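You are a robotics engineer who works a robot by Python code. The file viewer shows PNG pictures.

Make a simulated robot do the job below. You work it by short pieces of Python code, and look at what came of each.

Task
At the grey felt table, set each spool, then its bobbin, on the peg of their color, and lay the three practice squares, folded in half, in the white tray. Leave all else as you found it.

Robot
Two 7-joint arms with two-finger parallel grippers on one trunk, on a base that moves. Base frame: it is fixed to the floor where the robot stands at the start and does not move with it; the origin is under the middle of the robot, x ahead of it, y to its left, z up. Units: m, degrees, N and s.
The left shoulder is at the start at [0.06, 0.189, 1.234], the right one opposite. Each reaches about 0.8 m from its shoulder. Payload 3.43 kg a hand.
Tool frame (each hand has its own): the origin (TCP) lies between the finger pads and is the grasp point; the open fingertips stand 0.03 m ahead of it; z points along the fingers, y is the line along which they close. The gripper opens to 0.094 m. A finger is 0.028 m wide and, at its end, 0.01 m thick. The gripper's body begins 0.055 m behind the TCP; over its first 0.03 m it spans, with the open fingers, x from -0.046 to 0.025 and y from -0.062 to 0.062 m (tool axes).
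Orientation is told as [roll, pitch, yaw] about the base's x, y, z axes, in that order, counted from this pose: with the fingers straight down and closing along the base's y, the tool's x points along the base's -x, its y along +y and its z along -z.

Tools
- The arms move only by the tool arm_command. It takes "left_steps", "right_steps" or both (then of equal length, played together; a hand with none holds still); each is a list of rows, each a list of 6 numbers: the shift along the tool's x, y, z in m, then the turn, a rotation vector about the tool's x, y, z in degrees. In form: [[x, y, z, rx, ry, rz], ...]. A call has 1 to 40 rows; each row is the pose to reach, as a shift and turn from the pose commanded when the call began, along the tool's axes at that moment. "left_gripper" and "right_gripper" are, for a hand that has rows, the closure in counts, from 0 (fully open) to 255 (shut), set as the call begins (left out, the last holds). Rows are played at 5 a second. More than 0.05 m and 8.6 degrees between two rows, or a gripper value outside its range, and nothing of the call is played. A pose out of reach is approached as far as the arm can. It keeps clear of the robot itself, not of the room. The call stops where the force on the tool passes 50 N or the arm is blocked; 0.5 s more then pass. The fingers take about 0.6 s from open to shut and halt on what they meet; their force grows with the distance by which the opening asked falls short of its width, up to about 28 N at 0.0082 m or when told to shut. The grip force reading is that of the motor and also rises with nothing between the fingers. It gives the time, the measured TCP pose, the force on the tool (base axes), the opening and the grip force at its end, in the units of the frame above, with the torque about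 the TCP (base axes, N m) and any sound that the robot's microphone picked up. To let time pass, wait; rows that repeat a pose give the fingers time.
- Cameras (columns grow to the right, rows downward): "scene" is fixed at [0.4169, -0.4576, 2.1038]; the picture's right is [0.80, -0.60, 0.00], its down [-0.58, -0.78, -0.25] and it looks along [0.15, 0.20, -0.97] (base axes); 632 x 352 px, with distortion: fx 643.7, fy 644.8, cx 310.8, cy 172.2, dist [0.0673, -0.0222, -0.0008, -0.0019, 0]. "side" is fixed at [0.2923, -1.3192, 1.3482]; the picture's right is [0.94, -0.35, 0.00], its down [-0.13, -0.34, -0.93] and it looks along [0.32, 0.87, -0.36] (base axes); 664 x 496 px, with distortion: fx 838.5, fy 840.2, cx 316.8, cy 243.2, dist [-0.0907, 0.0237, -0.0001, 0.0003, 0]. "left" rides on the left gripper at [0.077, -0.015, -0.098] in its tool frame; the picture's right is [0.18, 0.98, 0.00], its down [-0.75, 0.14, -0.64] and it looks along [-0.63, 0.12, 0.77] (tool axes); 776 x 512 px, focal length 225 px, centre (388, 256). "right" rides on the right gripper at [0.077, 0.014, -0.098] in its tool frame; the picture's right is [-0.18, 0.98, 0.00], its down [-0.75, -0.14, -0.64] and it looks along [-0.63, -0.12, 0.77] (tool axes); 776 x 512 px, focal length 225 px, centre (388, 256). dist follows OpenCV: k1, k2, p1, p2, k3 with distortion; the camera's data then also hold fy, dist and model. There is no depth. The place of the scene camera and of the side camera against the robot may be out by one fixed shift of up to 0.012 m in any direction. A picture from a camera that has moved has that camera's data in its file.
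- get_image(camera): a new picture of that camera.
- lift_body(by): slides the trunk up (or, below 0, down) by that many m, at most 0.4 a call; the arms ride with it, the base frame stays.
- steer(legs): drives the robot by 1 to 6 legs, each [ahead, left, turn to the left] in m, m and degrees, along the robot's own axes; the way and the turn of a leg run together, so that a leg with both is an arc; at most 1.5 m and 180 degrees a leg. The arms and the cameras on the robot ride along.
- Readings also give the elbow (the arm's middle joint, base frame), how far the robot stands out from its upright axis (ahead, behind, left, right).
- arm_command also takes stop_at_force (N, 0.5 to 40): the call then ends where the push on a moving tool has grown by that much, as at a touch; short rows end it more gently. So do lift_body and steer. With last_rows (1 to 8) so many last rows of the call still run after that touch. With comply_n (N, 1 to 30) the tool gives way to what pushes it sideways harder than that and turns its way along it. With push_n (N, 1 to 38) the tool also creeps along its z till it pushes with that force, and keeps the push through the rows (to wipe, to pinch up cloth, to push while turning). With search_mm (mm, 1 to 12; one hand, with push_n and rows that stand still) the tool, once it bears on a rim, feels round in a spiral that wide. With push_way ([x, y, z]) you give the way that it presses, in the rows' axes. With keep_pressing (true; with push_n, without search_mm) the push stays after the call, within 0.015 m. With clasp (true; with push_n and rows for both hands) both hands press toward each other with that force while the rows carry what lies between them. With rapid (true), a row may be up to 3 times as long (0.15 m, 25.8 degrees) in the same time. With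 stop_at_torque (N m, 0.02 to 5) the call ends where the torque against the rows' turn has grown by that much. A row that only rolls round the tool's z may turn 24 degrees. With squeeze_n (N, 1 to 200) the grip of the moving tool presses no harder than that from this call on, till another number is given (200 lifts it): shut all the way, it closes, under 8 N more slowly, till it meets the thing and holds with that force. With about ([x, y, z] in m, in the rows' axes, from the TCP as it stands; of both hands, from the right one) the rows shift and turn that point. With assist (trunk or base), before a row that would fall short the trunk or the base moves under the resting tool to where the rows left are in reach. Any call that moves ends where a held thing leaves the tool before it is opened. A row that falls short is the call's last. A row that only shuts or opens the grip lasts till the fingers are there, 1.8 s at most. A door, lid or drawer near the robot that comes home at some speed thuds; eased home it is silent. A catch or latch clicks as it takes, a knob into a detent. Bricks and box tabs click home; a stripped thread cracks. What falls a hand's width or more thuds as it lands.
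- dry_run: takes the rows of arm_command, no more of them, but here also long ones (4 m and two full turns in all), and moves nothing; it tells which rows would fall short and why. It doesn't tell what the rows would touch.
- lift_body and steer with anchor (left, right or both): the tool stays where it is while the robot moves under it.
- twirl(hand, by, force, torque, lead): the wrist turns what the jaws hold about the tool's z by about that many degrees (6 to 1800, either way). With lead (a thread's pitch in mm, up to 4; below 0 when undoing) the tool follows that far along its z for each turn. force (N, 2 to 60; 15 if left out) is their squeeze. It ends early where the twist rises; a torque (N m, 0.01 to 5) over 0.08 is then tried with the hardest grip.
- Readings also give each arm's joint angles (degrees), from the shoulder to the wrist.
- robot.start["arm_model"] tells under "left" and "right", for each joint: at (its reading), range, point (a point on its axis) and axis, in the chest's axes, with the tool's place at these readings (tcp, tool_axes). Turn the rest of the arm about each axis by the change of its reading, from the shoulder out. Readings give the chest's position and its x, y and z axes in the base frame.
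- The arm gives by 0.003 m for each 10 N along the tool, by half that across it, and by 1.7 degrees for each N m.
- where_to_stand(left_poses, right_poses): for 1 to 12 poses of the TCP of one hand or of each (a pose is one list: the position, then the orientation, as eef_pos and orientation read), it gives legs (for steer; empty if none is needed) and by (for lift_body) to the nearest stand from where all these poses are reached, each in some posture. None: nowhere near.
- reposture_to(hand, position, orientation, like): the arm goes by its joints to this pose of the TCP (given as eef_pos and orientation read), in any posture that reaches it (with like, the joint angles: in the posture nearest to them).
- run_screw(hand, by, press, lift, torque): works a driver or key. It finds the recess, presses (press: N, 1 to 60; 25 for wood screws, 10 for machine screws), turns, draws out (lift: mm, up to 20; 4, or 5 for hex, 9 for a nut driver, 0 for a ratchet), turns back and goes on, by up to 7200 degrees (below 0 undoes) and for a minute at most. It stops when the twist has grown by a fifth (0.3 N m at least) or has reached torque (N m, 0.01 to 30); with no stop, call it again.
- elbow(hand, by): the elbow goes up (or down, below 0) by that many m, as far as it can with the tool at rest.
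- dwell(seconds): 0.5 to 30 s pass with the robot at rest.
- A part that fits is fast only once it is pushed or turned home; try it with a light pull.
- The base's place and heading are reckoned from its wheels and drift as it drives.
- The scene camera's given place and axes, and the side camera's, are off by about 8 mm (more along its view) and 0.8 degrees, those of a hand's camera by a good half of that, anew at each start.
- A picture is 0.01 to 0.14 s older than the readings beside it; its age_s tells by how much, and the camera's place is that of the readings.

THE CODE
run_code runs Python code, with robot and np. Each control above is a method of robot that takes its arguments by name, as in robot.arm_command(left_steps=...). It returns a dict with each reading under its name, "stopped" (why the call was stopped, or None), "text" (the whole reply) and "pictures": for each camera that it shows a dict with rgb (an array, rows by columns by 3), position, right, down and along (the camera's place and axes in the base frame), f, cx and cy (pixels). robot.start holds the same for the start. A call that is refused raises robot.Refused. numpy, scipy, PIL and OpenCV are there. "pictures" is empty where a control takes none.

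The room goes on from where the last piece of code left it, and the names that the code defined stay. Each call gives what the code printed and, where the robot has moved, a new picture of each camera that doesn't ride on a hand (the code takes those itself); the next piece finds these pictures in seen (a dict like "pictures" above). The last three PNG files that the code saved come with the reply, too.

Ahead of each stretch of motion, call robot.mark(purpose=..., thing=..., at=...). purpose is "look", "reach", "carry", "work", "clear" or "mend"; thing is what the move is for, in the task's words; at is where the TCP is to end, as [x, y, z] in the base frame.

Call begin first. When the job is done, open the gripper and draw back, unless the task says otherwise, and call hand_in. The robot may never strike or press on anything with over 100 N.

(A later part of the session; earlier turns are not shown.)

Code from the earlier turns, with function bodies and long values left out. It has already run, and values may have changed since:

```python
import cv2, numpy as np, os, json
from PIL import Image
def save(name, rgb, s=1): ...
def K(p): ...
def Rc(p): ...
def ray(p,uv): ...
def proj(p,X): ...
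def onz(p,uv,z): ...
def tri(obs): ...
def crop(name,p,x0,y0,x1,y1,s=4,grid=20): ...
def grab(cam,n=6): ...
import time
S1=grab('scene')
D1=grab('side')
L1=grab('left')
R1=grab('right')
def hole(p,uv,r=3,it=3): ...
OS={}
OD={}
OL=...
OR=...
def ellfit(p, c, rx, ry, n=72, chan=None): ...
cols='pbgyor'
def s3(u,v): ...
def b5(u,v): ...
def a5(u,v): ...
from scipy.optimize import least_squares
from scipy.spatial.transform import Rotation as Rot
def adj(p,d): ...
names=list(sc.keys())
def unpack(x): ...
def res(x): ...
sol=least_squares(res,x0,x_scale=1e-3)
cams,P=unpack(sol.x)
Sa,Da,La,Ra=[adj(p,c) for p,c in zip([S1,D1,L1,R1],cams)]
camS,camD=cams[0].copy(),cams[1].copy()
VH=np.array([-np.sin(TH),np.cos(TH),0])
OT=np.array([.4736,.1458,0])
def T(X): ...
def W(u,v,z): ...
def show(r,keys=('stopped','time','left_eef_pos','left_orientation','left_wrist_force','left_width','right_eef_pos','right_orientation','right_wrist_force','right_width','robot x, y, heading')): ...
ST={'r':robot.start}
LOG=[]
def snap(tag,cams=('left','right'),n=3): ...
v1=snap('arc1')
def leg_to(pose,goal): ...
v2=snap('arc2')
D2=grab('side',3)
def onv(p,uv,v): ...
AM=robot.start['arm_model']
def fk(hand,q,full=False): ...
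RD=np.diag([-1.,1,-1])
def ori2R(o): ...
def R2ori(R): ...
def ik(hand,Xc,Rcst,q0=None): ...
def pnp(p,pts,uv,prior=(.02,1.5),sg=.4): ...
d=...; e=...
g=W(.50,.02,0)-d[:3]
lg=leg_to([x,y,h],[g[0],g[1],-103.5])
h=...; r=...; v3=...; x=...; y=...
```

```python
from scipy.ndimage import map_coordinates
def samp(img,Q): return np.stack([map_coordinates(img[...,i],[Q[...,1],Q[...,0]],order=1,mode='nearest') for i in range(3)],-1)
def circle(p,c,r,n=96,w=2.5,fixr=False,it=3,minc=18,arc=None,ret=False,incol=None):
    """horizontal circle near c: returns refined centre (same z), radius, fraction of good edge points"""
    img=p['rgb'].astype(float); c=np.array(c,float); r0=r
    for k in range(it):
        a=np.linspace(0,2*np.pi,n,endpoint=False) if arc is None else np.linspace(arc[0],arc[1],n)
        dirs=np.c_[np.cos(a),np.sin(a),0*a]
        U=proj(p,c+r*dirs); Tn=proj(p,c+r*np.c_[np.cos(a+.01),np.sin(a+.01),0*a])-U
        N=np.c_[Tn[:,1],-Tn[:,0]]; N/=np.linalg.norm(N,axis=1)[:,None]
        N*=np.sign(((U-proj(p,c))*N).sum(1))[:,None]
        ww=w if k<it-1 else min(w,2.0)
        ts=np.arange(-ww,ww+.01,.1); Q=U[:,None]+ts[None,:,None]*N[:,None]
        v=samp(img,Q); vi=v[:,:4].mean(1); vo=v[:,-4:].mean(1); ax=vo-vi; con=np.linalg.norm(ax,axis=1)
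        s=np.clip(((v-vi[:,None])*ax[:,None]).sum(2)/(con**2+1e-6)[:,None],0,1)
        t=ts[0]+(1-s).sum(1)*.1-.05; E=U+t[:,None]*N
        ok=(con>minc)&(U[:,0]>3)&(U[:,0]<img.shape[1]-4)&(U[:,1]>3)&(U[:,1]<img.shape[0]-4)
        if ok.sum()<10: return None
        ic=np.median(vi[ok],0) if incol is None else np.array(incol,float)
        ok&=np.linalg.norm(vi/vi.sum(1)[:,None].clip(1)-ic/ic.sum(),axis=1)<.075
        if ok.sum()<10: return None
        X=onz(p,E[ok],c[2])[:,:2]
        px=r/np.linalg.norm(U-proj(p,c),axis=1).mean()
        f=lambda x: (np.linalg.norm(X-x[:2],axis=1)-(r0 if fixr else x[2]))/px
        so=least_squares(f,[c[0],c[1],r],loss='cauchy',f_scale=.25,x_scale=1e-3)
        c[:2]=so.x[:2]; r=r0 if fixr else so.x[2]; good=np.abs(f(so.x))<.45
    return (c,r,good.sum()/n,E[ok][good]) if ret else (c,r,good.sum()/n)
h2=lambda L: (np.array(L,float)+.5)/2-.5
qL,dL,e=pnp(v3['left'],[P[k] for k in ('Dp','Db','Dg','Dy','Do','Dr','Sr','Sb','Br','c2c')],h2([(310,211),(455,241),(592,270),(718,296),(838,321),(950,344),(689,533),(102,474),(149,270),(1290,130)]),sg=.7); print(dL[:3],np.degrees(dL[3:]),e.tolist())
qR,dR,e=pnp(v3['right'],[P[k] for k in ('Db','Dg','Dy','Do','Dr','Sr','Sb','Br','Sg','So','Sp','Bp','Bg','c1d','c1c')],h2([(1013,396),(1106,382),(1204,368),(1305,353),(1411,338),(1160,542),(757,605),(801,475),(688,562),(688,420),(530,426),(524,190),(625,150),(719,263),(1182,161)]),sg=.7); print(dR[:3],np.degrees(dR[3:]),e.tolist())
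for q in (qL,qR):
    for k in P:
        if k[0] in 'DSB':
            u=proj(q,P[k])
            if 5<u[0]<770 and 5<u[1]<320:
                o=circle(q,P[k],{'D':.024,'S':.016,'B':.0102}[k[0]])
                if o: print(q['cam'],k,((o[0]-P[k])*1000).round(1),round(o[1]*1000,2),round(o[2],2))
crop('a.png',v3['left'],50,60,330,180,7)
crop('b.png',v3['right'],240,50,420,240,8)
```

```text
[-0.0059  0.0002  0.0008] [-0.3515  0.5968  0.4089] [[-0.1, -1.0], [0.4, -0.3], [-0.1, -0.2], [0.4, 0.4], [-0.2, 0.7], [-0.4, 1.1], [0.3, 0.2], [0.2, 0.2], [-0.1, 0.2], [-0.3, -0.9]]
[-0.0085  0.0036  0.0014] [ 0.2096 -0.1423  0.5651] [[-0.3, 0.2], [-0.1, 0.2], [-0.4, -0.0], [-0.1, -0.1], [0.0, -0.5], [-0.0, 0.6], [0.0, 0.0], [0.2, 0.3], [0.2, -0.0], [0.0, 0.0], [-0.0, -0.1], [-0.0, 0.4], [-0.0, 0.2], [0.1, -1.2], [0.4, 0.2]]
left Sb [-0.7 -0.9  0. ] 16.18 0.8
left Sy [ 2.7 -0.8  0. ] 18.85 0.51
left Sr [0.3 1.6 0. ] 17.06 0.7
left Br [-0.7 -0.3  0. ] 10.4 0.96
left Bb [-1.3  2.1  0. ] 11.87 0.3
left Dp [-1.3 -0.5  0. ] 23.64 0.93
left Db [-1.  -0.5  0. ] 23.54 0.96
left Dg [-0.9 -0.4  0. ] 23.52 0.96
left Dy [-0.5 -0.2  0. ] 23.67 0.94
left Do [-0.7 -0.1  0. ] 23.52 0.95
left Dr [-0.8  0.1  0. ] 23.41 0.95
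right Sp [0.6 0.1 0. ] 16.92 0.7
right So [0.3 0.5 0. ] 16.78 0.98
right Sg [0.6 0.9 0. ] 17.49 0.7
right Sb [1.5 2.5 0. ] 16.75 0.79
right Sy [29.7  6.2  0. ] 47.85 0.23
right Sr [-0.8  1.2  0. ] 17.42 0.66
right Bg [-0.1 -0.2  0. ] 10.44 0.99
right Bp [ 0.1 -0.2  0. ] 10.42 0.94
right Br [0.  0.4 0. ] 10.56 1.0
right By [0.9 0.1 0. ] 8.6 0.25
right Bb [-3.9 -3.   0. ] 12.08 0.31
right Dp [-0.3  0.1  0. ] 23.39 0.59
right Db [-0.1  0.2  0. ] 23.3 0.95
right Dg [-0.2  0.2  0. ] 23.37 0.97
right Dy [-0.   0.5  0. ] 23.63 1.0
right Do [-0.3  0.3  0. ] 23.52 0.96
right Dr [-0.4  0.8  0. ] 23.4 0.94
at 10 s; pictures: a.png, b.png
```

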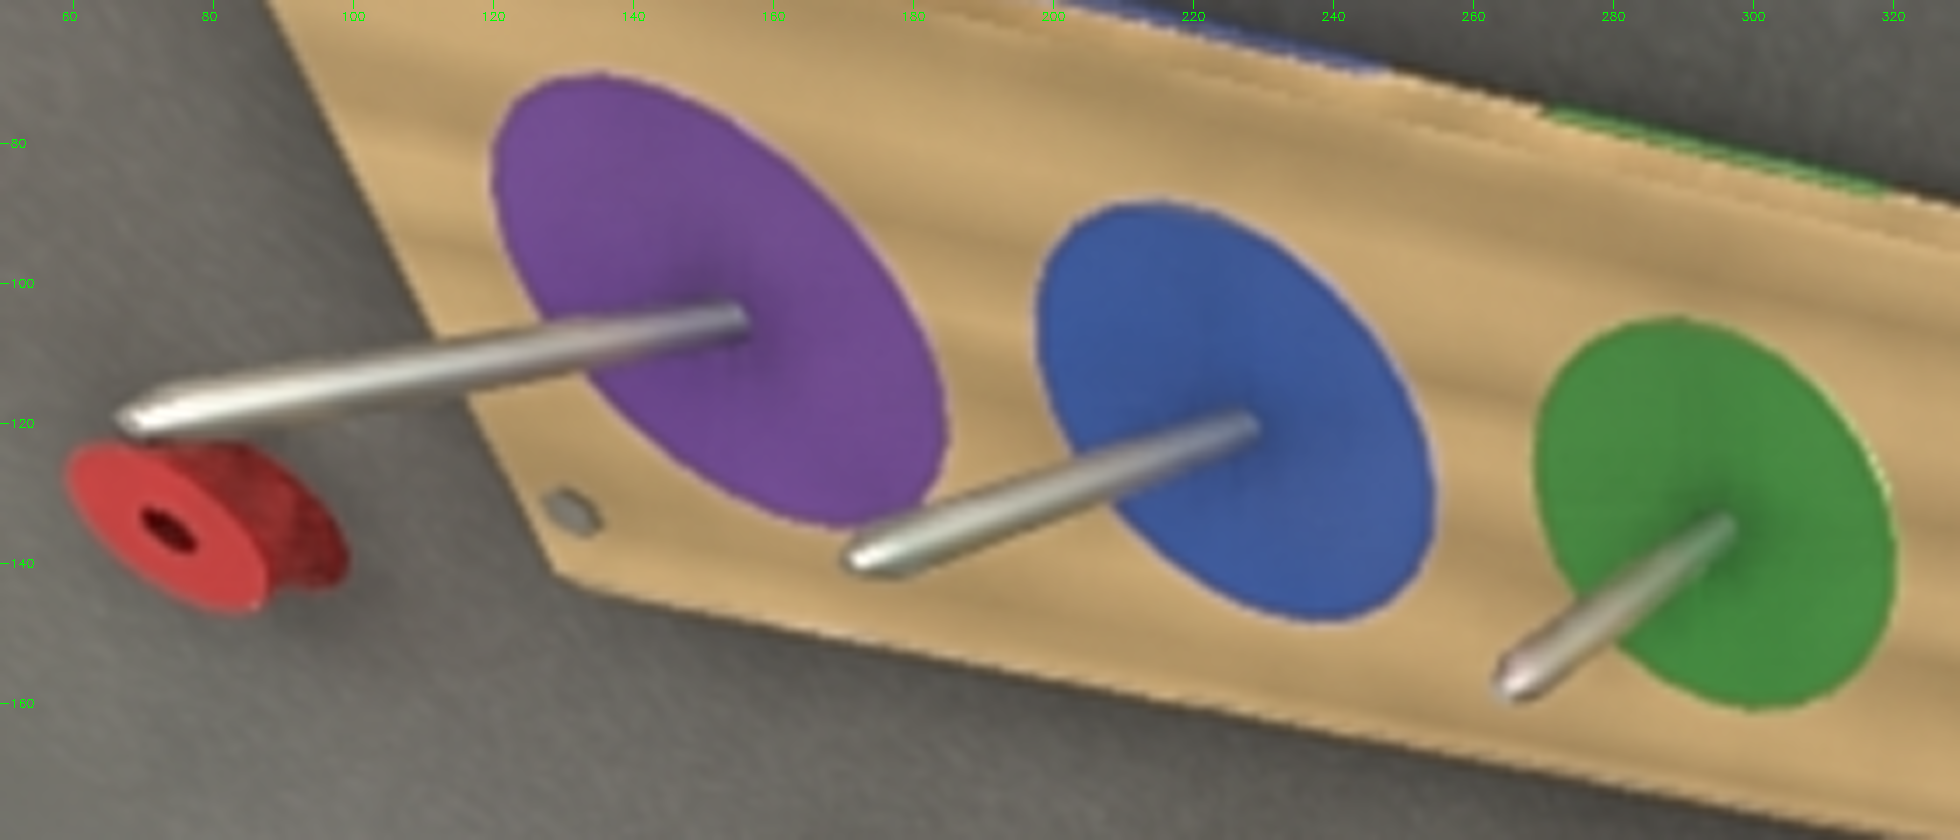

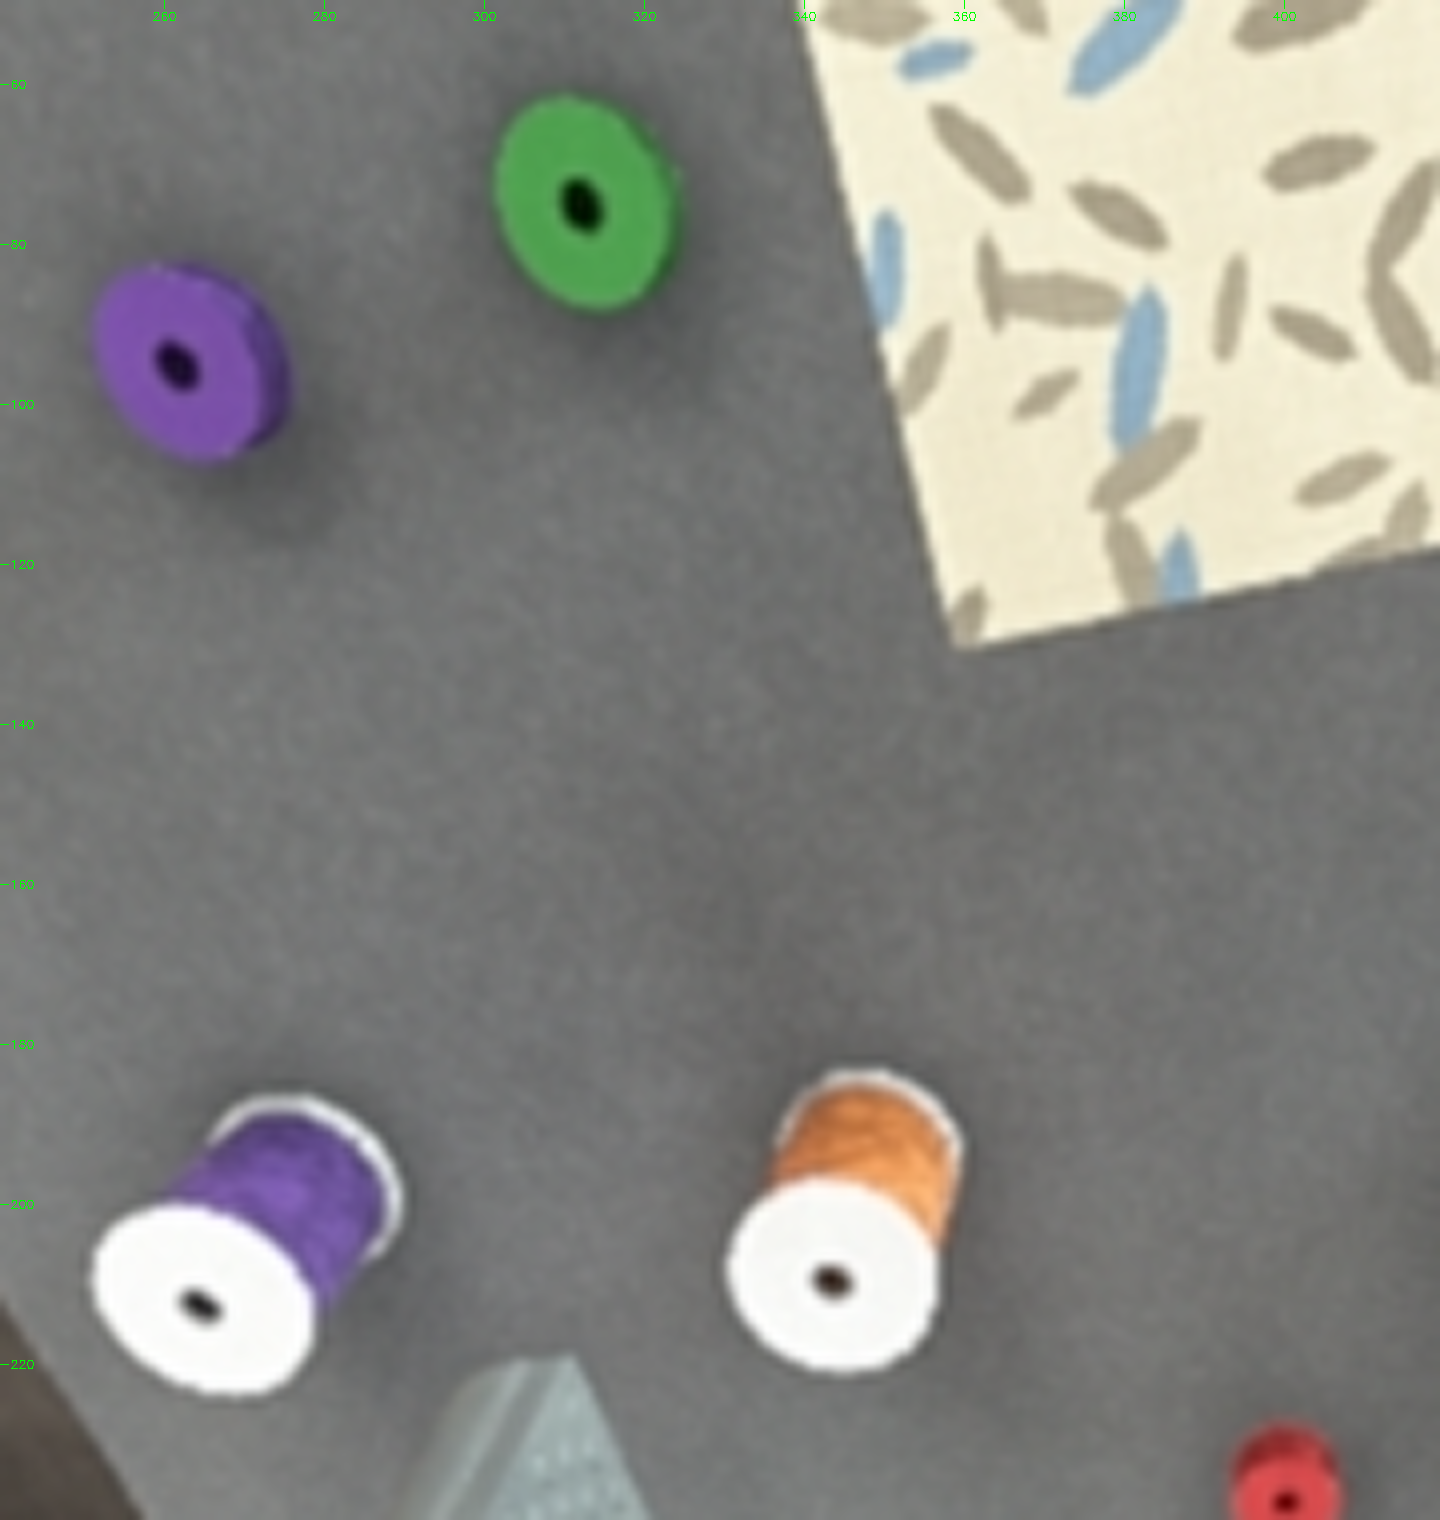

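```python
def hole3(p,c,rh=.0032):
    """centre of a dark hole near 3D point c, by weighted centroid inside an ellipse mask"""
    g=p['rgb'].astype(float).max(2); c=np.array(c,float)
    for it in range(4):
        u=proj(p,c); A=np.c_[proj(p,c+[rh,0,0])-u,proj(p,c+[0,rh,0])-u]
        sv=np.linalg.svd(A); A2=sv[0]@np.diag(sv[1]+1.6)
        R_=int(sv[1][0]+5); x0,y0=int(round(u[0])),int(round(u[1]))
        if x0-R_<0 or y0-R_<0 or x0+R_>=g.shape[1] or y0+R_>=g.shape[0]: return None
        ys,xs=np.mgrid[y0-R_:y0+R_+1,x0-R_:x0+R_+1]; D=np.stack([xs-u[0],ys-u[1]],-1)@np.linalg.inv(A2).T; rr=np.linalg.norm(D,axis=-1)
        w=g[ys,xs]; m=rr<1; hi=np.median(w[(rr>.9)&(rr<1.25)]); lo=w[m].min()
        if hi-lo<20: return None
        ww=np.clip((hi-w)/(hi-lo)-.12,0,.45)*m
        u=np.array([(ww*xs).sum(),(ww*ys).sum()])/ww.sum(); c=onz(p,u,c[2])
    return u
def pegline(p,base,z0,z1,r=.0025,w=2.0,n=14):
    """image points on the peg's middle line, from both silhouettes"""
    img=p['rgb'].astype(float); out=[]
    for z in np.linspace(z0,z1,n):
        X=np.r_[base[:2],z]; u=proj(p,X); t=proj(p,X+[0,0,.001])-u; t/=np.linalg.norm(t); N=np.array([-t[1],t[0]])
        if not(8<u[0]<img.shape[1]-9 and 8<u[1]<img.shape[0]-9): continue
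        s=np.cross(X-p['position'],[0,0,1.]); s/=np.linalg.norm(s)
        a=(proj(p,X+r*s)-u)@N; b=(proj(p,X-r*s)-u)@N; a,b=min(a,b),max(a,b)
        ts=np.arange(-w,w+.01,.05)
        def G(o): 
            Q=u+(o+ts)[:,None,None]*N+np.array([-1,0,1])[None,:,None]*t
            return np.linalg.norm(samp(img,Q+.5*N).mean(1)-samp(img,Q-.5*N).mean(1),axis=1)
        ga,gb=G(a),G(b); sc_=np.sqrt(ga*gb); i=sc_.argmax()
        if 0<i<len(ts)-1 and sc_[i]>12: out.append((z,u+ts[i]*N,N))
    return out
def edgeline(p,A,B,n=20,w=2.5,minc=25):
    img=p['rgb'].astype(float); out=[]
    for s_ in np.linspace(.05,.95,n):
        X=A+(B-A)*s_
        if (X-p['position'])@p['along']<.03: continue
        u=proj(p,X); t=proj(p,X+(B-A)*.01)-u; t/=np.linalg.norm(t); N=np.array([-t[1],t[0]])
        if not(5<u[0]<img.shape[1]-6 and 5<u[1]<img.shape[0]-6): continue
        ts=np.arange(-w,w+.01,.1); v=samp(img,u+ts[:,None]*N); vi=v[:4].mean(0); ax=v[-4:].mean(0)-vi; con=np.linalg.norm(ax)
        if con<minc: continue
        s=np.clip((v-vi)@ax/con**2,0,1); out.append((X,u+(ts[0]+(1-s).sum()*.1-.05)*N,N))
    return out
def overlay(name,p,pts,box=None,s=2):
    x0,y0,x1,y1=box or (0,0,p['rgb'].shape[1],p['rgb'].shape[0])
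    im=cv2.resize(np.ascontiguousarray(p['rgb'][y0:y1,x0:x1]).astype(np.uint8),None,fx=s,fy=s,interpolation=cv2.INTER_CUBIC)
    for i,Q in enumerate(pts):
        for u in np.atleast_2d(Q):
            if np.all(np.abs(u)<5000): cv2.circle(im,(int((u[0]-x0+.5)*s),int((u[1]-y0+.5)*s)),1 if s<4 else 2,[(0,255,255),(255,0,255),(0,255,0),(255,255,0)][i%4],-1)
    Image.fromarray(im).save(name)
    return im
L1['cam']='left';R1['cam']='right'
h12=lambda L,o=0: (np.array(L,float)-[o,0]+.5)/1.2-.5
a1L=pnp(v1['left'],[P[k] for k in('Sp','Bp','So','c1a')],h12([(50,259),(229,266),(144,335),(440,303)]),sg=1)[0]
a1R=pnp(v1['right'],[P[k] for k in('Sp','Bp','Bg','c1a')],h12([(1387,347),(1470,323),(1487,346),(1621,307)],931),sg=1)[0]
a2L=q_=pnp(v2['left'],[P[k] for k in('c1a','c1b','c1c','Bo','Bp','c2a','c2d')],h12([(233,146),(532,198),(482,367),(198,243),(211,317),(570,203),(492,369)]),sg=1)[0]
a2R=pnp(v2['right'],[P[k] for k in('Bo','c1b','Dr')],h12([(1453,315),(1731,204),(1729,388)],931),sg=1)[0]
V=[dict(raw=S1,q=Sa,kind='S',pts=dict(OS)),dict(raw=D1,q=Da,kind='D',pts=dict(OD)),
   dict(raw=L1,q=La,kind='left',st=0,keys=list(OL)+['Dp']),dict(raw=R1,q=Ra,kind='right',st=0,keys=list(OR)),
   dict(raw=v1['left'],q=a1L,kind='left',st=1,keys=['Sp','Bp','So']),dict(raw=v1['right'],q=a1R,kind='right',st=1,keys=['Sp','Bp','Bg']),
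   dict(raw=v2['left'],q=a2L,kind='left',st=2,keys=['Bo','Bp']),dict(raw=v2['right'],q=a2R,kind='right',st=2,keys=['Bo']),
   dict(raw=v3['left'],q=qL,kind='left',st=3,keys=['Sb','Sr','Br']+['D'+c for c in cols]),
   dict(raw=v3['right'],q=qR,kind='right',st=3,keys=['Sb','Sr','Br','Sg','So','Sp','Bp','Bg']+['D'+c for c in cols[1:]])]
pegs_vis={1:cols,2:'p',8:cols,9:'bgyor'}
EDG={'c1ab':('c1a','c1b'),'c1bc':('c1b','c1c'),'c1cd':('c1c','c1d'),'c1da':('c1d','c1a'),'c2cd':('c2c','c2d'),'c2da':('c2d','c2a')}
def measure_all():
    for i,v in enumerate(V):
        q=v['q']
        if 'keys' in v or i<2:
            ks=v.get('keys',list(OS)); v['pts']={}
            for k in ks:
                if k[0]=='D':
                    o=circle(q,P[k],.0235); u=proj(q,o[0]) if o and o[2]>.6 else None
                else: u=hole3(q,P[k])
                if u is not None: v['pts'][k]=u
        v['pegs']={c:pegline(q,P['D'+c],.826,.876) for c in pegs_vis.get(i,'')}
        v['edges']={k:edgeline(q,P[a],P[b],minc=90) for k,(a,b) in EDG.items()}
measure_all()
def view_q(v,cf,cm,cb):
    p=v['raw']
    if v['kind'] in 'SD': return adj(p,cf['SD'.index(v['kind'])])
    d=cm[['left','right'].index(v['kind'])]; M=Rc(p)
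    q=adj(p,np.r_[d[:3]@M,d[3:]@M])
    b=cb[v['st']]; c=np.r_[STP[v['st']],0]; Rz=Rot.from_rotvec(b[2:5]).as_matrix()
    return adj(q,np.r_[Rz@(q['position']-c)+c+[b[0],b[1],0]-q['position'],b[2:5]])
STP=[(0,0),(.1909,.3506),(.9231,.4434),(.9684,.0386)]
def unp(x):
    _,Pn=unpack(np.r_[np.zeros(24),x[39:]]); return x[:12].reshape(2,6),x[12:24].reshape(2,6),np.r_[np.zeros(5),x[24:39]].reshape(4,5),Pn
def lres(q,A,B,U):
    # pixel distance of points U from the image of line AB
    n=np.cross(A-q['position'],B-q['position']); n/=np.linalg.norm(n); d=np.atleast_2d(ray(q,U))
    nc=Rc(q)@n; return (d@n)/(d@Rc(q)[2])*q['f']/np.hypot(nc[0],nc[1])
def res2(x,det=False):
    cf,cm,cb,Pn=unp(x); r=[]
    for i,v in enumerate(V):
        q=view_q(v,cf,cm,cb); ks=list(v['pts'])
        e=np.atleast_2d(proj(q,[Pn[k] for k in ks]))-np.array([v['pts'][k] for k in ks]); r.append((e/.12).ravel())
        if det: print(i,dict(zip(ks,e.round(2).tolist())))
        for c,o in v['pegs'].items():
            if o:
                e=lres(q,Pn['D'+c],Pn['D'+c]+[0,0,.07],np.array([t[1] for t in o])); r.append(e/.5)
                if det: print('  peg',c,len(o),np.median(e).round(2),e.std().round(2))
        for k,o in v['edges'].items():
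            if o:
                e=lres(q,Pn[EDG[k][0]],Pn[EDG[k][1]],np.array([t[1] for t in o])); r.append(e/.9)
                if det: print('  edge',k,len(o),np.median(e).round(2),e.std().round(2))
    r.append((cf/np.r_[[.009]*3,[np.radians(.5)]*3]).ravel()); r.append((cm/np.r_[[.0035]*3,[np.radians(.5)]*3]).ravel())
    r.append((cb[1:]/np.r_[.02,.02,np.radians([.06,.06,1.5])]).ravel()); r.append([(x[39+7]-.06)/.00005])
    r.append((x[39+8+24:]-xprev[39+8+24:])/.01)
    return np.concatenate(r)
xprev=np.r_[camS,camD,np.zeros(27),sol.x[24:]]
t=time.time()
for rep in range(2):
    s2=least_squares(res2,xprev,x_scale=1e-3,loss='soft_l1',max_nfev=25); xprev=s2.x
    cf,cm,cb,P=unp(s2.x)
    for v in V: v['q']=view_q(v,cf,cm,cb)
    if rep==0: measure_all()
print(time.time()-t,s2.cost,len(s2.fun)); res2(s2.x,True)
for a in (cf,cm): print(a[:,:3]*1000,np.degrees(a[:,3:]))
print(cb[:,:2]*1000,np.degrees(cb[:,2:])); print(s2.x[39:47])
```

```text
27.28128457069397 130.70618169615074 966
0 {'Sp': [-0.09, 0.01], 'So': [0.04, -0.04], 'Sg': [-0.06, 0.04], 'Sb': [0.02, -0.03], 'Sy': [0.09, -0.08], 'Sr': [0.02, 0.01], 'Bo': [-0.03, -0.06], 'Bg': [0.07, 0.07], 'Bp': [-0.0, 0.01], 'Br': [0.03, -0.02], 'By': [0.0, -0.05], 'Bb': [-0.06, -0.02], 'Dp': [0.01, 0.19], 'Db': [0.0, 0.06], 'Dg': [0.0, -0.03], 'Dy': [-0.08, 0.09], 'Do': [0.02, -0.01], 'Dr': [0.01, -0.01]}
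  edge c1ab 20 -0.01 0.21
  edge c1bc 20 0.05 0.19
  edge c1cd 20 -0.01 0.26
  edge c1da 20 -0.01 0.22
  edge c2cd 20 -0.15 0.09
  edge c2da 20 0.03 0.11
1 {'Sp': [0.13, -0.14], 'So': [-0.08, 0.03], 'Sg': [-0.01, 0.04], 'Sb': [-0.13, -0.1], 'Sy': [-0.08, -0.02], 'Sr': [-0.13, 0.08], 'Bg': [-0.04, 0.07], 'Bp': [0.01, -0.06], 'Br': [-0.03, 0.03], 'By': [0.06, 0.02], 'Bb': [0.03, 0.05], 'Dp': [-0.09, 0.12], 'Db': [-0.05, 0.08], 'Dg': [-0.01, -0.1], 'Dy': [-0.18, 0.02], 'Do': [0.66, -0.2], 'Dr': [-0.1, -0.17]}
  peg p 14 -0.16 0.07
  peg b 14 -0.25 0.17
  peg g 14 -0.23 0.13
  peg y 14 -0.14 0.19
  peg o 14 -0.03 0.12
  peg r 14 0.09 0.17
  edge c1ab 17 -0.02 0.14
  edge c1bc 18 -0.07 0.32
  edge c1cd 18 -0.0 0.27
  edge c1da 17 0.05 0.19
  edge c2cd 10 -0.07 0.2
  edge c2da 17 0.34 0.07
2 {'Sp': [-0.02, -0.02], 'So': [-0.01, -0.07], 'Br': [0.13, 0.03], 'Bo': [0.03, 0.06], 'Sy': [-0.05, 0.05], 'Sr': [-0.04, 0.12], 'Dp': [0.26, -0.04]}
  peg p 12 -0.21 0.47
  edge c1ab 1 -0.23 0.0
  edge c1da 11 -0.23 0.17
3 {'Sp': [-0.04, 0.03], 'So': [0.0, 0.05], 'Br': [-0.04, -0.07], 'By': [-0.03, -0.13], 'Sg': [0.02, -0.05], 'Sb': [-0.05, 0.03]}
  edge c1ab 2 -0.35 0.15
  edge c1da 7 -0.19 0.46
4 {'Sp': [-0.09, -0.13], 'Bp': [0.06, 0.03], 'So': [0.1, -0.12]}
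  edge c1ab 5 0.07 0.16
  edge c1da 8 0.13 0.06
5 {'Sp': [0.11, 0.27], 'Bp': [-0.2, 0.18], 'Bg': [0.03, 0.08]}
  edge c1ab 17 0.07 0.36
  edge c1bc 1 -0.79 0.0
  edge c1da 9 -0.22 0.8
  edge c2da 3 0.98 0.38
6 {'Bo': [0.03, 0.05], 'Bp': [-0.03, -0.07]}
  edge c1ab 20 0.11 0.2
  edge c1bc 18 0.06 0.12
  edge c1cd 16 -0.14 0.32
  edge c1da 12 0.04 0.13
  edge c2cd 9 -0.32 0.26
  edge c2da 20 -0.15 0.17
7 {'Bo': [-0.09, 0.03]}
  edge c1ab 19 -0.22 0.13
  edge c1bc 18 -0.09 0.08
  edge c1cd 3 -0.25 0.22
  edge c1da 8 -0.18 0.33
  edge c2cd 6 -0.09 0.43
  edge c2da 20 0.01 0.08
8 {'Sb': [0.0, 0.06], 'Sr': [0.28, -0.05], 'Br': [-0.05, 0.04], 'Dp': [-0.03, 0.06], 'Db': [0.05, 0.03], 'Dg': [0.19, 0.0], 'Dy': [-0.05, 0.07], 'Do': [0.16, -0.0], 'Dr': [0.13, 0.02]}
  peg p 14 -0.12 0.48
  peg b 13 -0.05 0.46
  peg g 14 -0.05 0.5
  peg y 14 -0.05 0.11
  peg o 14 -0.36 0.09
  peg r 14 -0.33 0.47
  edge c2cd 12 0.06 0.14
9 {'Sb': [0.06, -0.12], 'Sr': [-0.06, -0.02], 'Br': [0.07, 0.1], 'Sg': [0.14, -0.07], 'So': [0.05, 0.03], 'Sp': [0.07, -0.16], 'Bp': [-0.04, 0.02], 'Bg': [-0.02, -0.03], 'Db': [-0.09, 0.13], 'Dg': [-0.02, 0.01], 'Dy': [-0.21, 0.11], 'Do': [0.09, -0.19], 'Dr': [0.02, -0.02]}
  peg b 13 0.12 0.66
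  peg g 12 0.14 0.69
  peg y 14 0.21 0.59
  peg o 14 0.29 0.5
  peg r 13 -0.39 0.5
  edge c1bc 3 -0.13 0.16
  edge c1cd 20 -0.05 0.25
  edge c1da 8 0.11 0.15
  edge c2cd 12 0.03 0.1
  edge c2da 4 -0.44 0.11
[[  9.5986  -5.6545 -13.9747]
 [  5.638   -6.7627 -10.3748]] [[-0.2134  0.073  -0.4569]
 [-0.1235 -0.3484  0.0606]]
[[ 1.3852  1.3132  0.0976]
 [-0.8749 -0.2037 -2.69  ]] [[-0.852  -0.4942 -0.2207]
 [ 0.2691  0.0485  0.0488]]
[[ 0.      0.    ]
 [-1.8957 -2.3122]
 [-9.057  -1.8546]
 [-8.2515  4.152 ]] [[ 0.      0.      0.    ]
 [-0.0124  0.0362 -0.2652]
 [ 0.0736 -0.0121  0.3045]
 [ 0.0505 -0.0819  0.524 ]]
[ 0.8003  0.8461  0.8118  0.8159  0.6955 -0.3051 -0.233   0.06  ]
at 10 s; pictures: none, as the robot has not moved
```

```python
Sa,Da=V[0]['q'],V[1]['q']; camS,camD=cf; CM={'left':cm[0].copy(),'right':cm[1].copy()}
BASE={'b':cb[3].copy(),'c':np.r_[STP[3],0]}
def t2m(X,R=None):
    b,c=BASE['b'],BASE['c']; Rz=Rot.from_rotvec(b[2:5]).as_matrix(); Y=Rz@(np.array(X)-c)+c+[b[0],b[1],0]
    return Y if R is None else (Y,Rz@R)
def m2t(X,R=None):
    b,c=BASE['b'],BASE['c']; Rz=Rot.from_rotvec(b[2:5]).as_matrix(); Y=Rz.T@(np.array(X)-c-[b[0],b[1],0])+c
    return Y if R is None else (Y,Rz.T@R)
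def told(hand,r=None):
    r=r or ST['r']; return np.array(r[hand+'_eef_pos'],float),ori2R(r[hand+'_orientation'])
def hcam(p):
    d=CM[p['cam']]; M=Rc(p); q=adj(p,np.r_[d[:3]@M,d[3:]@M])
    return adj(q,np.r_[t2m(q['position'])-q['position'],BASE['b'][2:5]])
def fcam(name,n=3):
    p=grab(name,n); return adj(p,camS if name=='scene' else camD)
def tipbox(w,hx=.014):
    pts=[]
    for s in (1,-1):
        for x in np.linspace(-hx,hx,8):
            for y in (w/2,w/2+.01): pts.append([x,s*y,.03])
        for z in np.linspace(-.03,.03,7):
            for x in(-hx,hx): pts.append([x,s*w/2,z])
    return np.array(pts)
D3=fcam('side'); S3=fcam('scene')
pp={}
for hand in ('left','right'):
    X,R=t2m(*told(hand)); pp[hand]=X+tipbox(.094)@R.T; print(hand,T(X),R2ori(R))
a=overlay('a.png',D3,[proj(D3,pp['left'])],(420,150,540,245),8); b=overlay('a.png',D3,[proj(D3,pp['right'])],(200,105,320,200),8)
Image.fromarray(np.hstack([a,b])).save('a.png')
overlay('b.png',v3['left'],[proj(hcam(v3['left']),pp['left'])],(230,170,540,330),6)
overlay('c.png',v3['right'],[proj(hcam(v3['right']),pp['right'])],(230,170,540,330),6)
for k,v in P.items(): print(k,T(v))
```

```text
left [ 0.5319 -0.3935  0.9517] [   0.1686    0.2675 -102.6758]
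right [ 0.232  -0.3052  1.0043] [   0.0688    0.0673 -102.476 ]
Sp [ 0.0659 -0.3394  0.8461]
So [ 0.1665 -0.3522  0.8461]
Sg [ 0.1296 -0.4764  0.8461]
Sb [ 0.1743 -0.5398  0.8461]
Sy [ 0.3656 -0.5249  0.8461]
Sr [ 0.5015 -0.5172  0.8461]
Bo [ 0.1375 -0.1184  0.8118]
Bg [ 0.1686 -0.2183  0.8118]
Bp [ 0.1098 -0.2252  0.8118]
Br [ 0.2303 -0.4304  0.8118]
By [ 0.0508 -0.4741  0.8118]
Bb [ 0.4341 -0.5501  0.8118]
c1a [ 0.1966 -0.0225  0.8003]
c1b [ 0.4506 -0.018   0.8003]
c1c [ 0.4549 -0.2713  0.8003]
c1d [ 0.2007 -0.2764  0.8003]
c2a [ 0.4834 -0.0157  0.8003]
c2c [ 0.7268 -0.277   0.8003]
c2d [ 0.4744 -0.2692  0.8003]
Dp [ 0.321  -0.3867  0.8159]
Db [ 0.381  -0.3865  0.8159]
Dg [ 0.441  -0.3863  0.8159]
Dy [ 0.501  -0.3862  0.8159]
Do [ 0.561  -0.386   0.8159]
Dr [ 0.621  -0.3859  0.8159]
at 10 s; pictures: a.png, b.png, c.png
```

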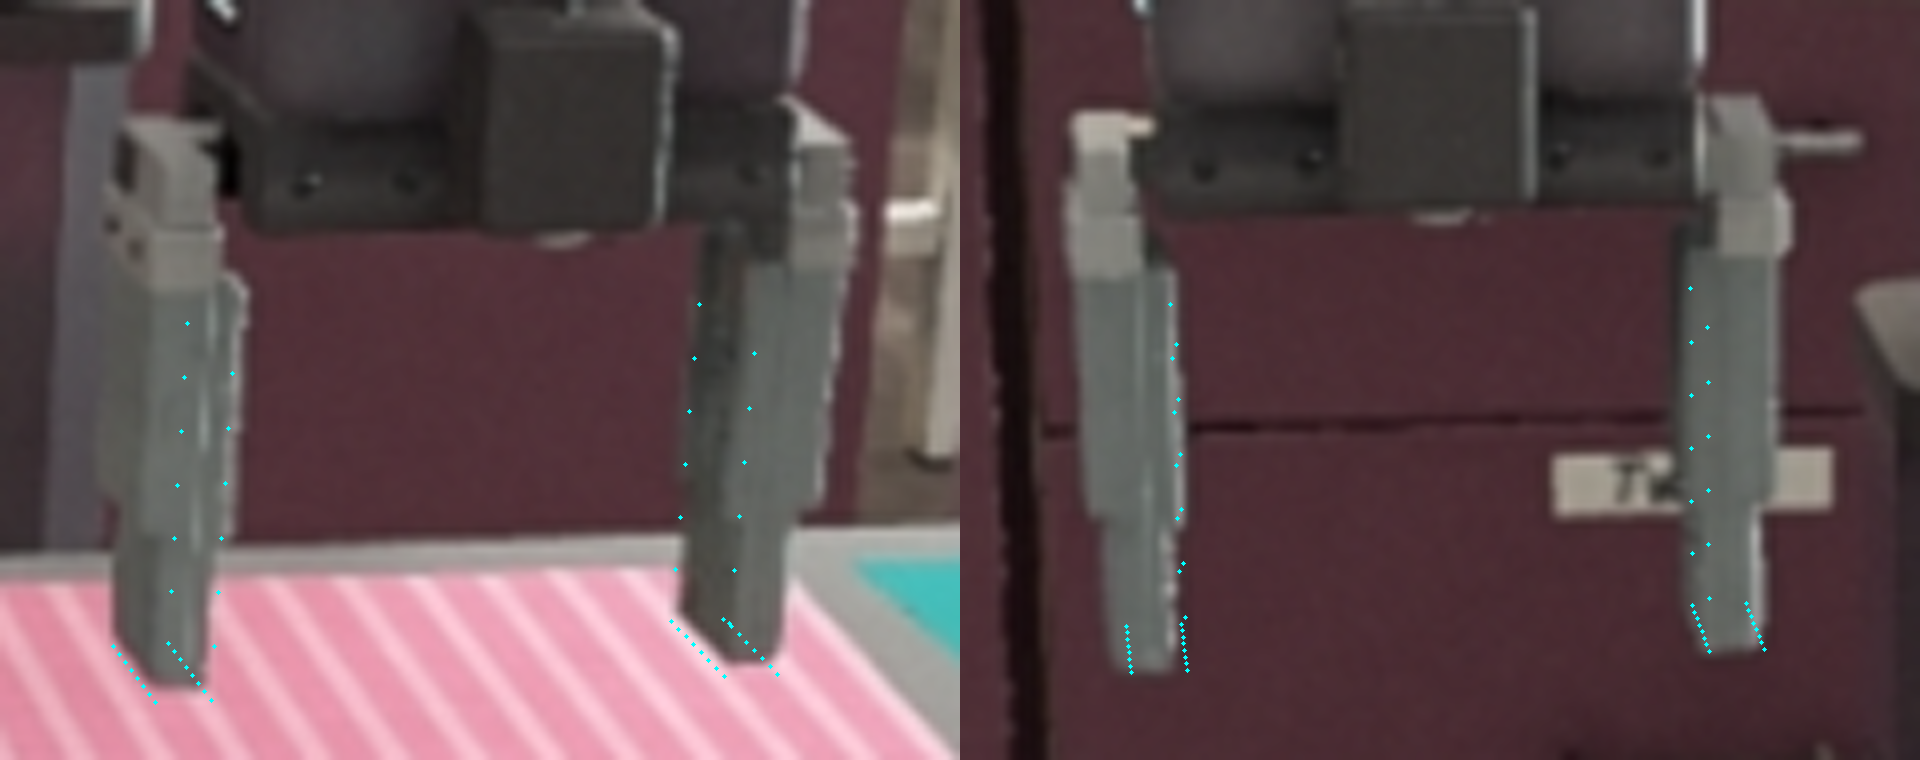

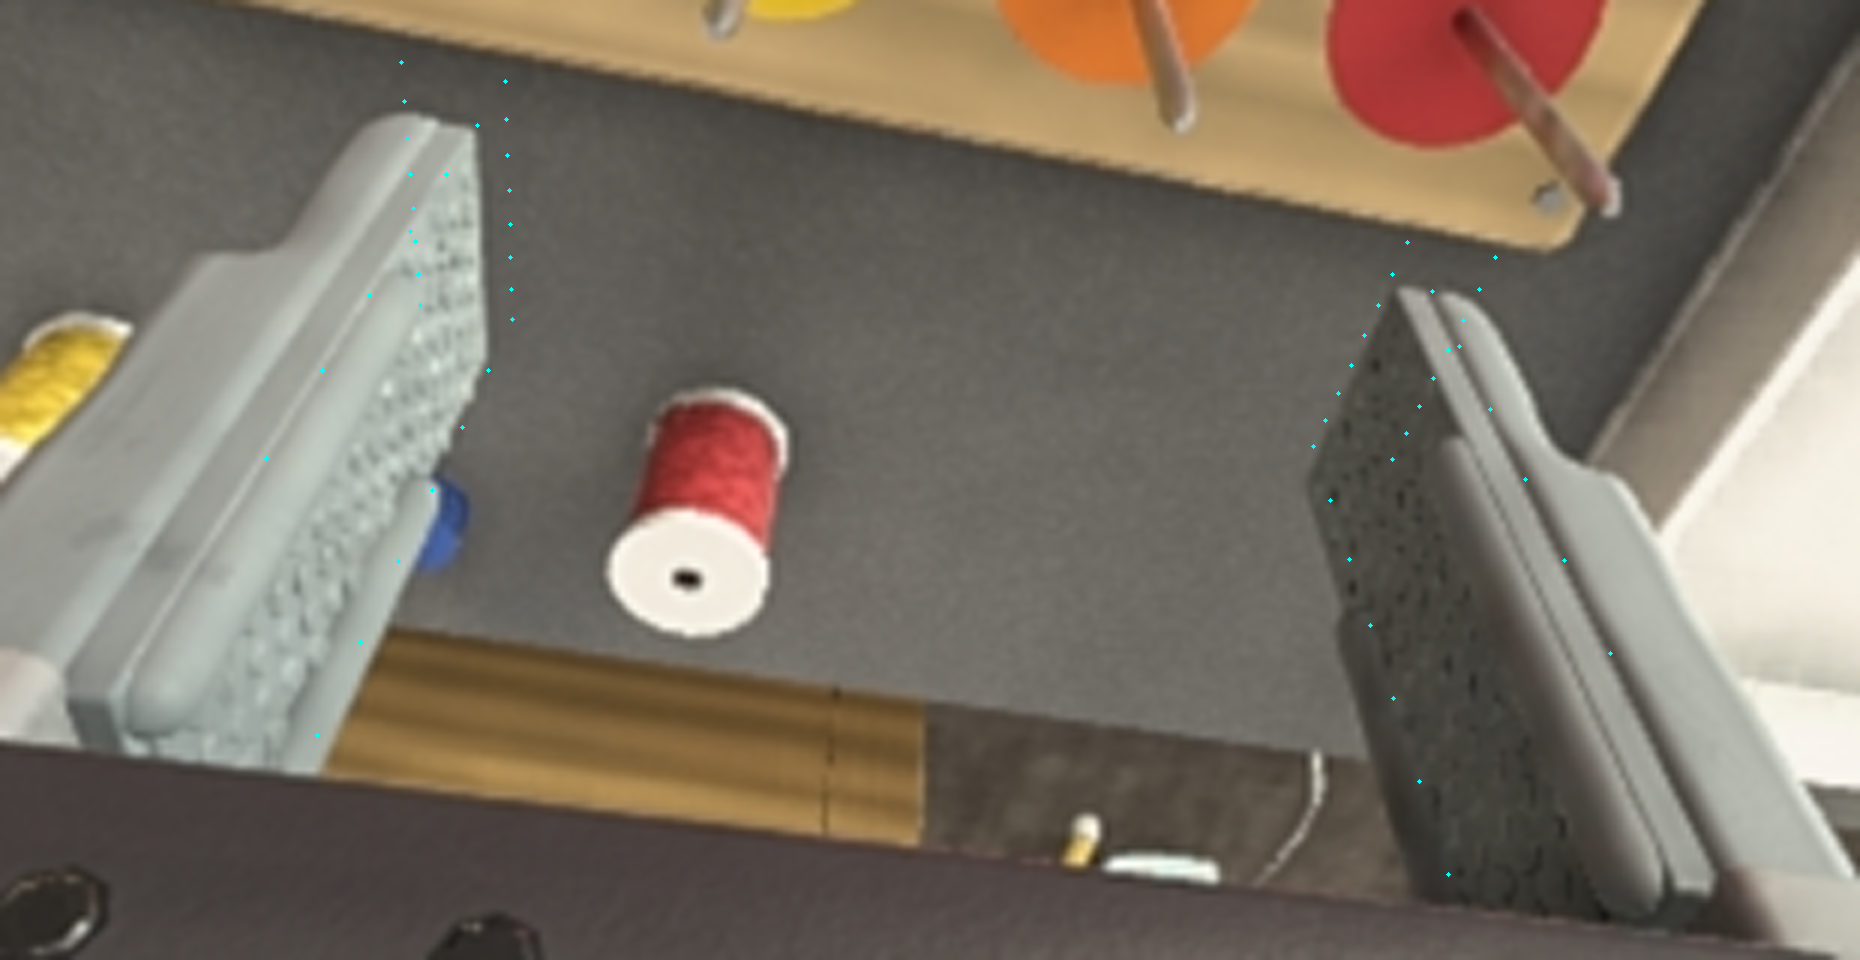

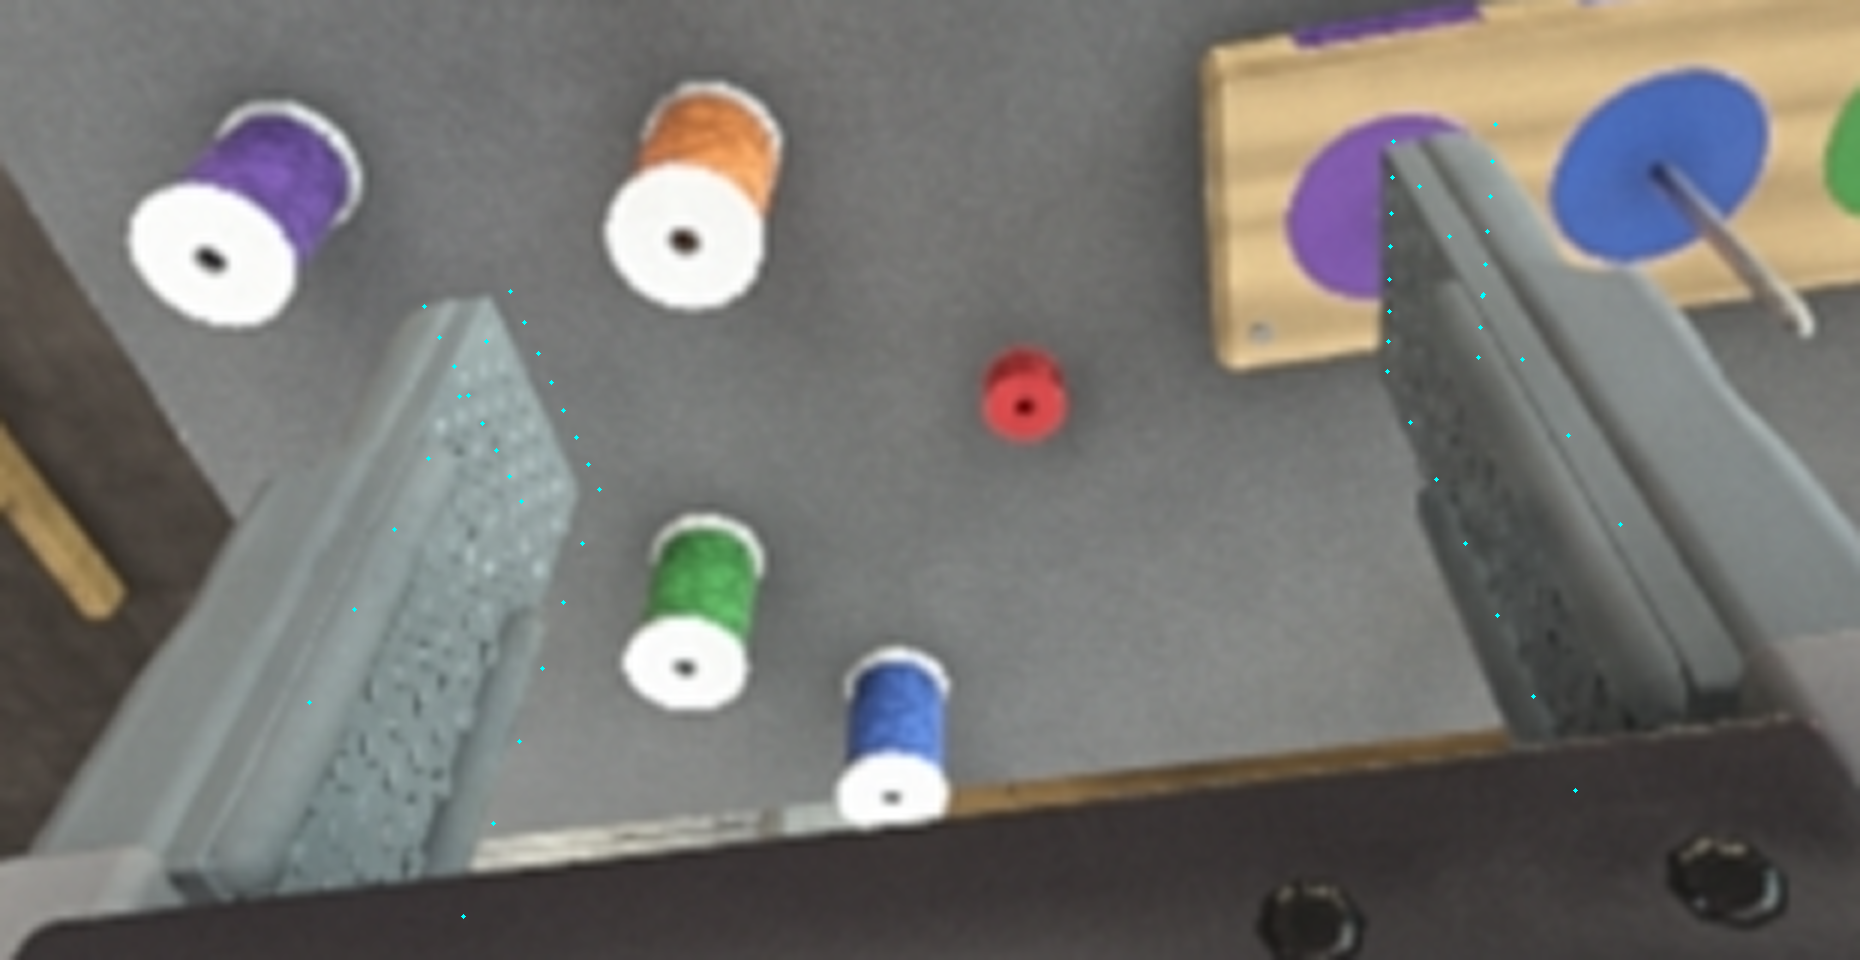

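```python
def c6(u,v): return np.array([230+(u+.5)/6-.5,170+(v+.5)/6-.5])
FC={'left':dict(h=[c6(475,128),c6(489,360),c6(1398,287),c6(1306,483)],s=[np.array([420,150])+(np.array(a)+.5)/8-.5 for a in [(203,689),(728,665),(678,612)]]),
    'right':dict(h=[c6(489,296),c6(580,492),c6(1383,148),c6(1383,378)],s=[np.array([200,105])+(np.array(a)-[960,0]+.5)/8-.5 for a in [(1172,672),(1708,654),(1686,600)]])}
FO={};CAMF={}
for hand in FC:
    X,R=t2m(*told(hand)); q=hcam(v3[hand])
    def f(x):
        Rr=R@Rot.from_rotvec(x[3:6]).as_matrix(); hx,hw=x[6],x[7]; Xo=X+R@x[:3]
        A=Xo+np.array([[hx,-hw,.03],[-hx,-hw,.03],[hx,hw,.03],[-hx,hw,.03]])@Rr.T
        return np.r_[((proj(q,A)-FC[hand]['h'])/.5).ravel(),((proj(D3,A[[1,3,2]])-FC[hand]['s'])/.4).ravel(),np.degrees(x[3:6])/.25,(hx-.0135)/.001,(hw-.0472)/.0007]
    s=least_squares(f,[0,0,0,0,0,0,.014,.047],x_scale=1e-3); print(hand,s.x[:3]*1000,np.degrees(s.x[3:6]),s.x[6:],s.fun.round(1))
    FO[hand]=s.x[:3]
    Xo=X+R@s.x[:3]; CAMF[hand]=(Rc(q)@(Xo-q['position']),Rc(q)@R)   # finger frame in camera axes
def fingers(q):
    t,Rr=CAMF[q['cam']]; M=Rc(q); return q['position']+M.T@t,M.T@Rr
YAW0=np.degrees(s2.x[45])-90
def Rh(yaw=0,tilt=0): return ori2R([0,-tilt,YAW0+yaw])
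from scipy.spatial.transform import Slerp
def mkpath(X0,R0,wps,step=.04,rstep=7.5,blend=.03,ease=(2,2),endstep=None):
    """wps: list of (X,R or None); rounded corners, eased ends; returns poses"""
    Xs=[np.array(X0,float)]+[np.array(w[0],float) for w in wps]
    dense=[Xs[0]]; mark=[0]
    for i in range(1,len(Xs)):
        if i<len(Xs)-1:
            a,b=Xs[i-1]-Xs[i],Xs[i+1]-Xs[i]; la,lb=np.linalg.norm(a),np.linalg.norm(b)
            bl=wps[i-1][2] if len(wps[i-1])>2 else blend
            A=Xs[i]+a/max(la,1e-9)*min(bl,la*(.9 if i==1 else .5)); B=Xs[i]+b/max(lb,1e-9)*min(bl,lb*(.9 if i==len(Xs)-2 else .5))
            dense+=list(np.linspace(dense[-1],A,21)[1:])
            for t in np.linspace(0,1,21)[1:]: dense.append((1-t)**2*A+2*t*(1-t)*Xs[i]+t*t*B)
            mark.append(len(dense)-11)
        else:
            dense+=list(np.linspace(dense[-1],Xs[i],21)[1:]); mark.append(len(dense)-1)
    dense=np.array(dense); s=np.r_[0,np.cumsum(np.linalg.norm(np.diff(dense,axis=0),axis=1)+1e-9)]
    ks=[0]; Rs=[R0]
    for i,w in enumerate(wps):
        if w[1] is not None: ks.append(s[mark[i+1]]); Rs.append(w[1])
    if ks[-1]<s[-1]: ks.append(s[-1]); Rs.append(Rs[-1])
    sl=Slerp(ks,Rot.from_matrix(np.array(Rs))); RR=sl(np.clip(s,0,ks[-1]))
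    da=np.degrees((RR[1:]*RR[:-1].inv()).magnitude())
    c=np.r_[0,np.cumsum(np.maximum(np.diff(s)/step,da/rstep))]
    def prof(n):
        i=np.arange(n)+.5; return np.minimum(1,np.minimum((i+.25)/max(ease[0],1e-3),(n-i+.25)/max(ease[1],1e-3)))
    n=1
    while prof(n).sum()<c[-1]: n+=1
    cc=np.cumsum(prof(n)); cc=cc/cc[-1]*c[-1]; ss=np.clip(np.interp(cc,c,s),0,ks[-1])
    return [(np.array([np.interp(t,s,dense[:,j]) for j in range(3)]),sl(t).as_matrix()) for t in ss]
CMD={h:told(h) for h in ('left','right')}
def rows(hand,poses):
    X0,R0=CMD[hand]
    return [np.r_[R0.T@(X-X0),np.degrees(Rot.from_matrix(R0.T@R).as_rotvec())].round(6).tolist() for X,R in poses]
def counts(w): return int(np.clip(round(255*(1-w/.094)),0,255))
def play(left=None,right=None,gl=None,gr=None,quiet=False,**kw):
    n=max(len(left or []),len(right or [])); a={}
    for h,ps,g in (('left',left,gl),('right',right,gr)):
        if ps:
            ps=list(ps)+[ps[-1]]*(n-len(ps)); a[h+'_steps']=rows(h,ps)
            if g is not None: a[h+'_gripper']=counts(g)
    r=robot.arm_command(**a,**kw); ST['r']=r
    for h,ps in (('left',left),('right',right)):
        if ps:
            X,R=told(h); err=X-ps[-1][0]
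            CMD[h]=ps[-1] if (r['stopped'] is None and np.linalg.norm(err)<.003 and 'push_n' not in kw) else (X,R)
            if not quiet: print(h,'t',r['time'],'rows',n,'T',T(t2m(X)),'err',(err*1000).round(1),'rot',np.degrees(Rot.from_matrix(R@ps[-1][1].T).as_rotvec()).round(1),'F',r[h+'_wrist_force'],'w',r[h+'_width'],r[h+'_gripper_force'],'stop',r['stopped'])
    known=tuple(k+':' for k in robot.start.keys())
    for l in r['text'].split('\n'):
        if l.strip() and not l.startswith(known): print('   >>',l)
    return r
def path(hand,wps,**kw):
    """waypoints in the map frame"""
    w2=[(m2t(w[0]),None if w[1] is None else m2t(w[0],w[1])[1])+tuple(w[2:]) for w in wps]
    return mkpath(*CMD[hand],w2,**kw)
def dry(hand,poses):
    r=robot.dry_run(**{hand+'_steps':rows(hand,poses)}); return r['text']
def xy(k,z): return np.r_[P[k][:2],z]
print(YAW0)
print('L',dry('left',[m2t(xy(k,z),Rh()) for k,z in (('Sr',.9),('Sr',.835),('Sr',.94),('Dr',.94),('Dr',.85))]))
for k in names:
    print(k,dry('right',[m2t(xy(k,z),Rh()) for z in (.94,.832,.94)]))
print(dry('right',[m2t(xy('D'+c,z),Rh()) for c in cols for z in (.94,.85,.94)]))
```

```text
left [-3.5287 -1.1805 -3.3431] [ 0.0607  0.0041 -0.0886] [0.0138 0.0478] [ 0.4  0.1 -0.7 -0.6 -0.3 -0.  -0.   0.3  1.  -0.   0.5  0.1 -0.4 -0.3  0.2  0.  -0.4  0.3  0.9]
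right [-0.3793 -1.7511 -0.1277] [-0.1735  0.0585  0.0999] [0.0141 0.0478] [ 0.1  0.2  0.2  0.7  0.8 -0.3 -1.  -0.5  0.2 -0.2 -1.1 -1.1  0.6  1.4 -0.7  0.2  0.4  0.6  0.9]
-103.347374124584
L every row is in reach
Sp every row is in reach
So every row is in reach
Sg every row is in reach
Sb every row is in reach
Sy every row is in reach
Sr every row is in reach
Bo every row is in reach
Bg every row is in reach
Bp every row is in reach
Br every row is in reach
By every row is in reach
Bb every row is in reach
right hand would fall short: row 8, 10, 11, 12, 13, 14, 15, 16, 17, 18 (row 8: the arm would meet the other arm; short by 0.038 m and 0.0 degrees; no clear posture reaches the last pose from here; it does with the base 0.0 m ahead and -0.1 to the left; it does with the tool turned by [-15.0, 4.0, 0.0] degrees about the base axes; with assist the robot looks for a place from which the rows are in reach)
at 10 s; pictures: scene, side
```

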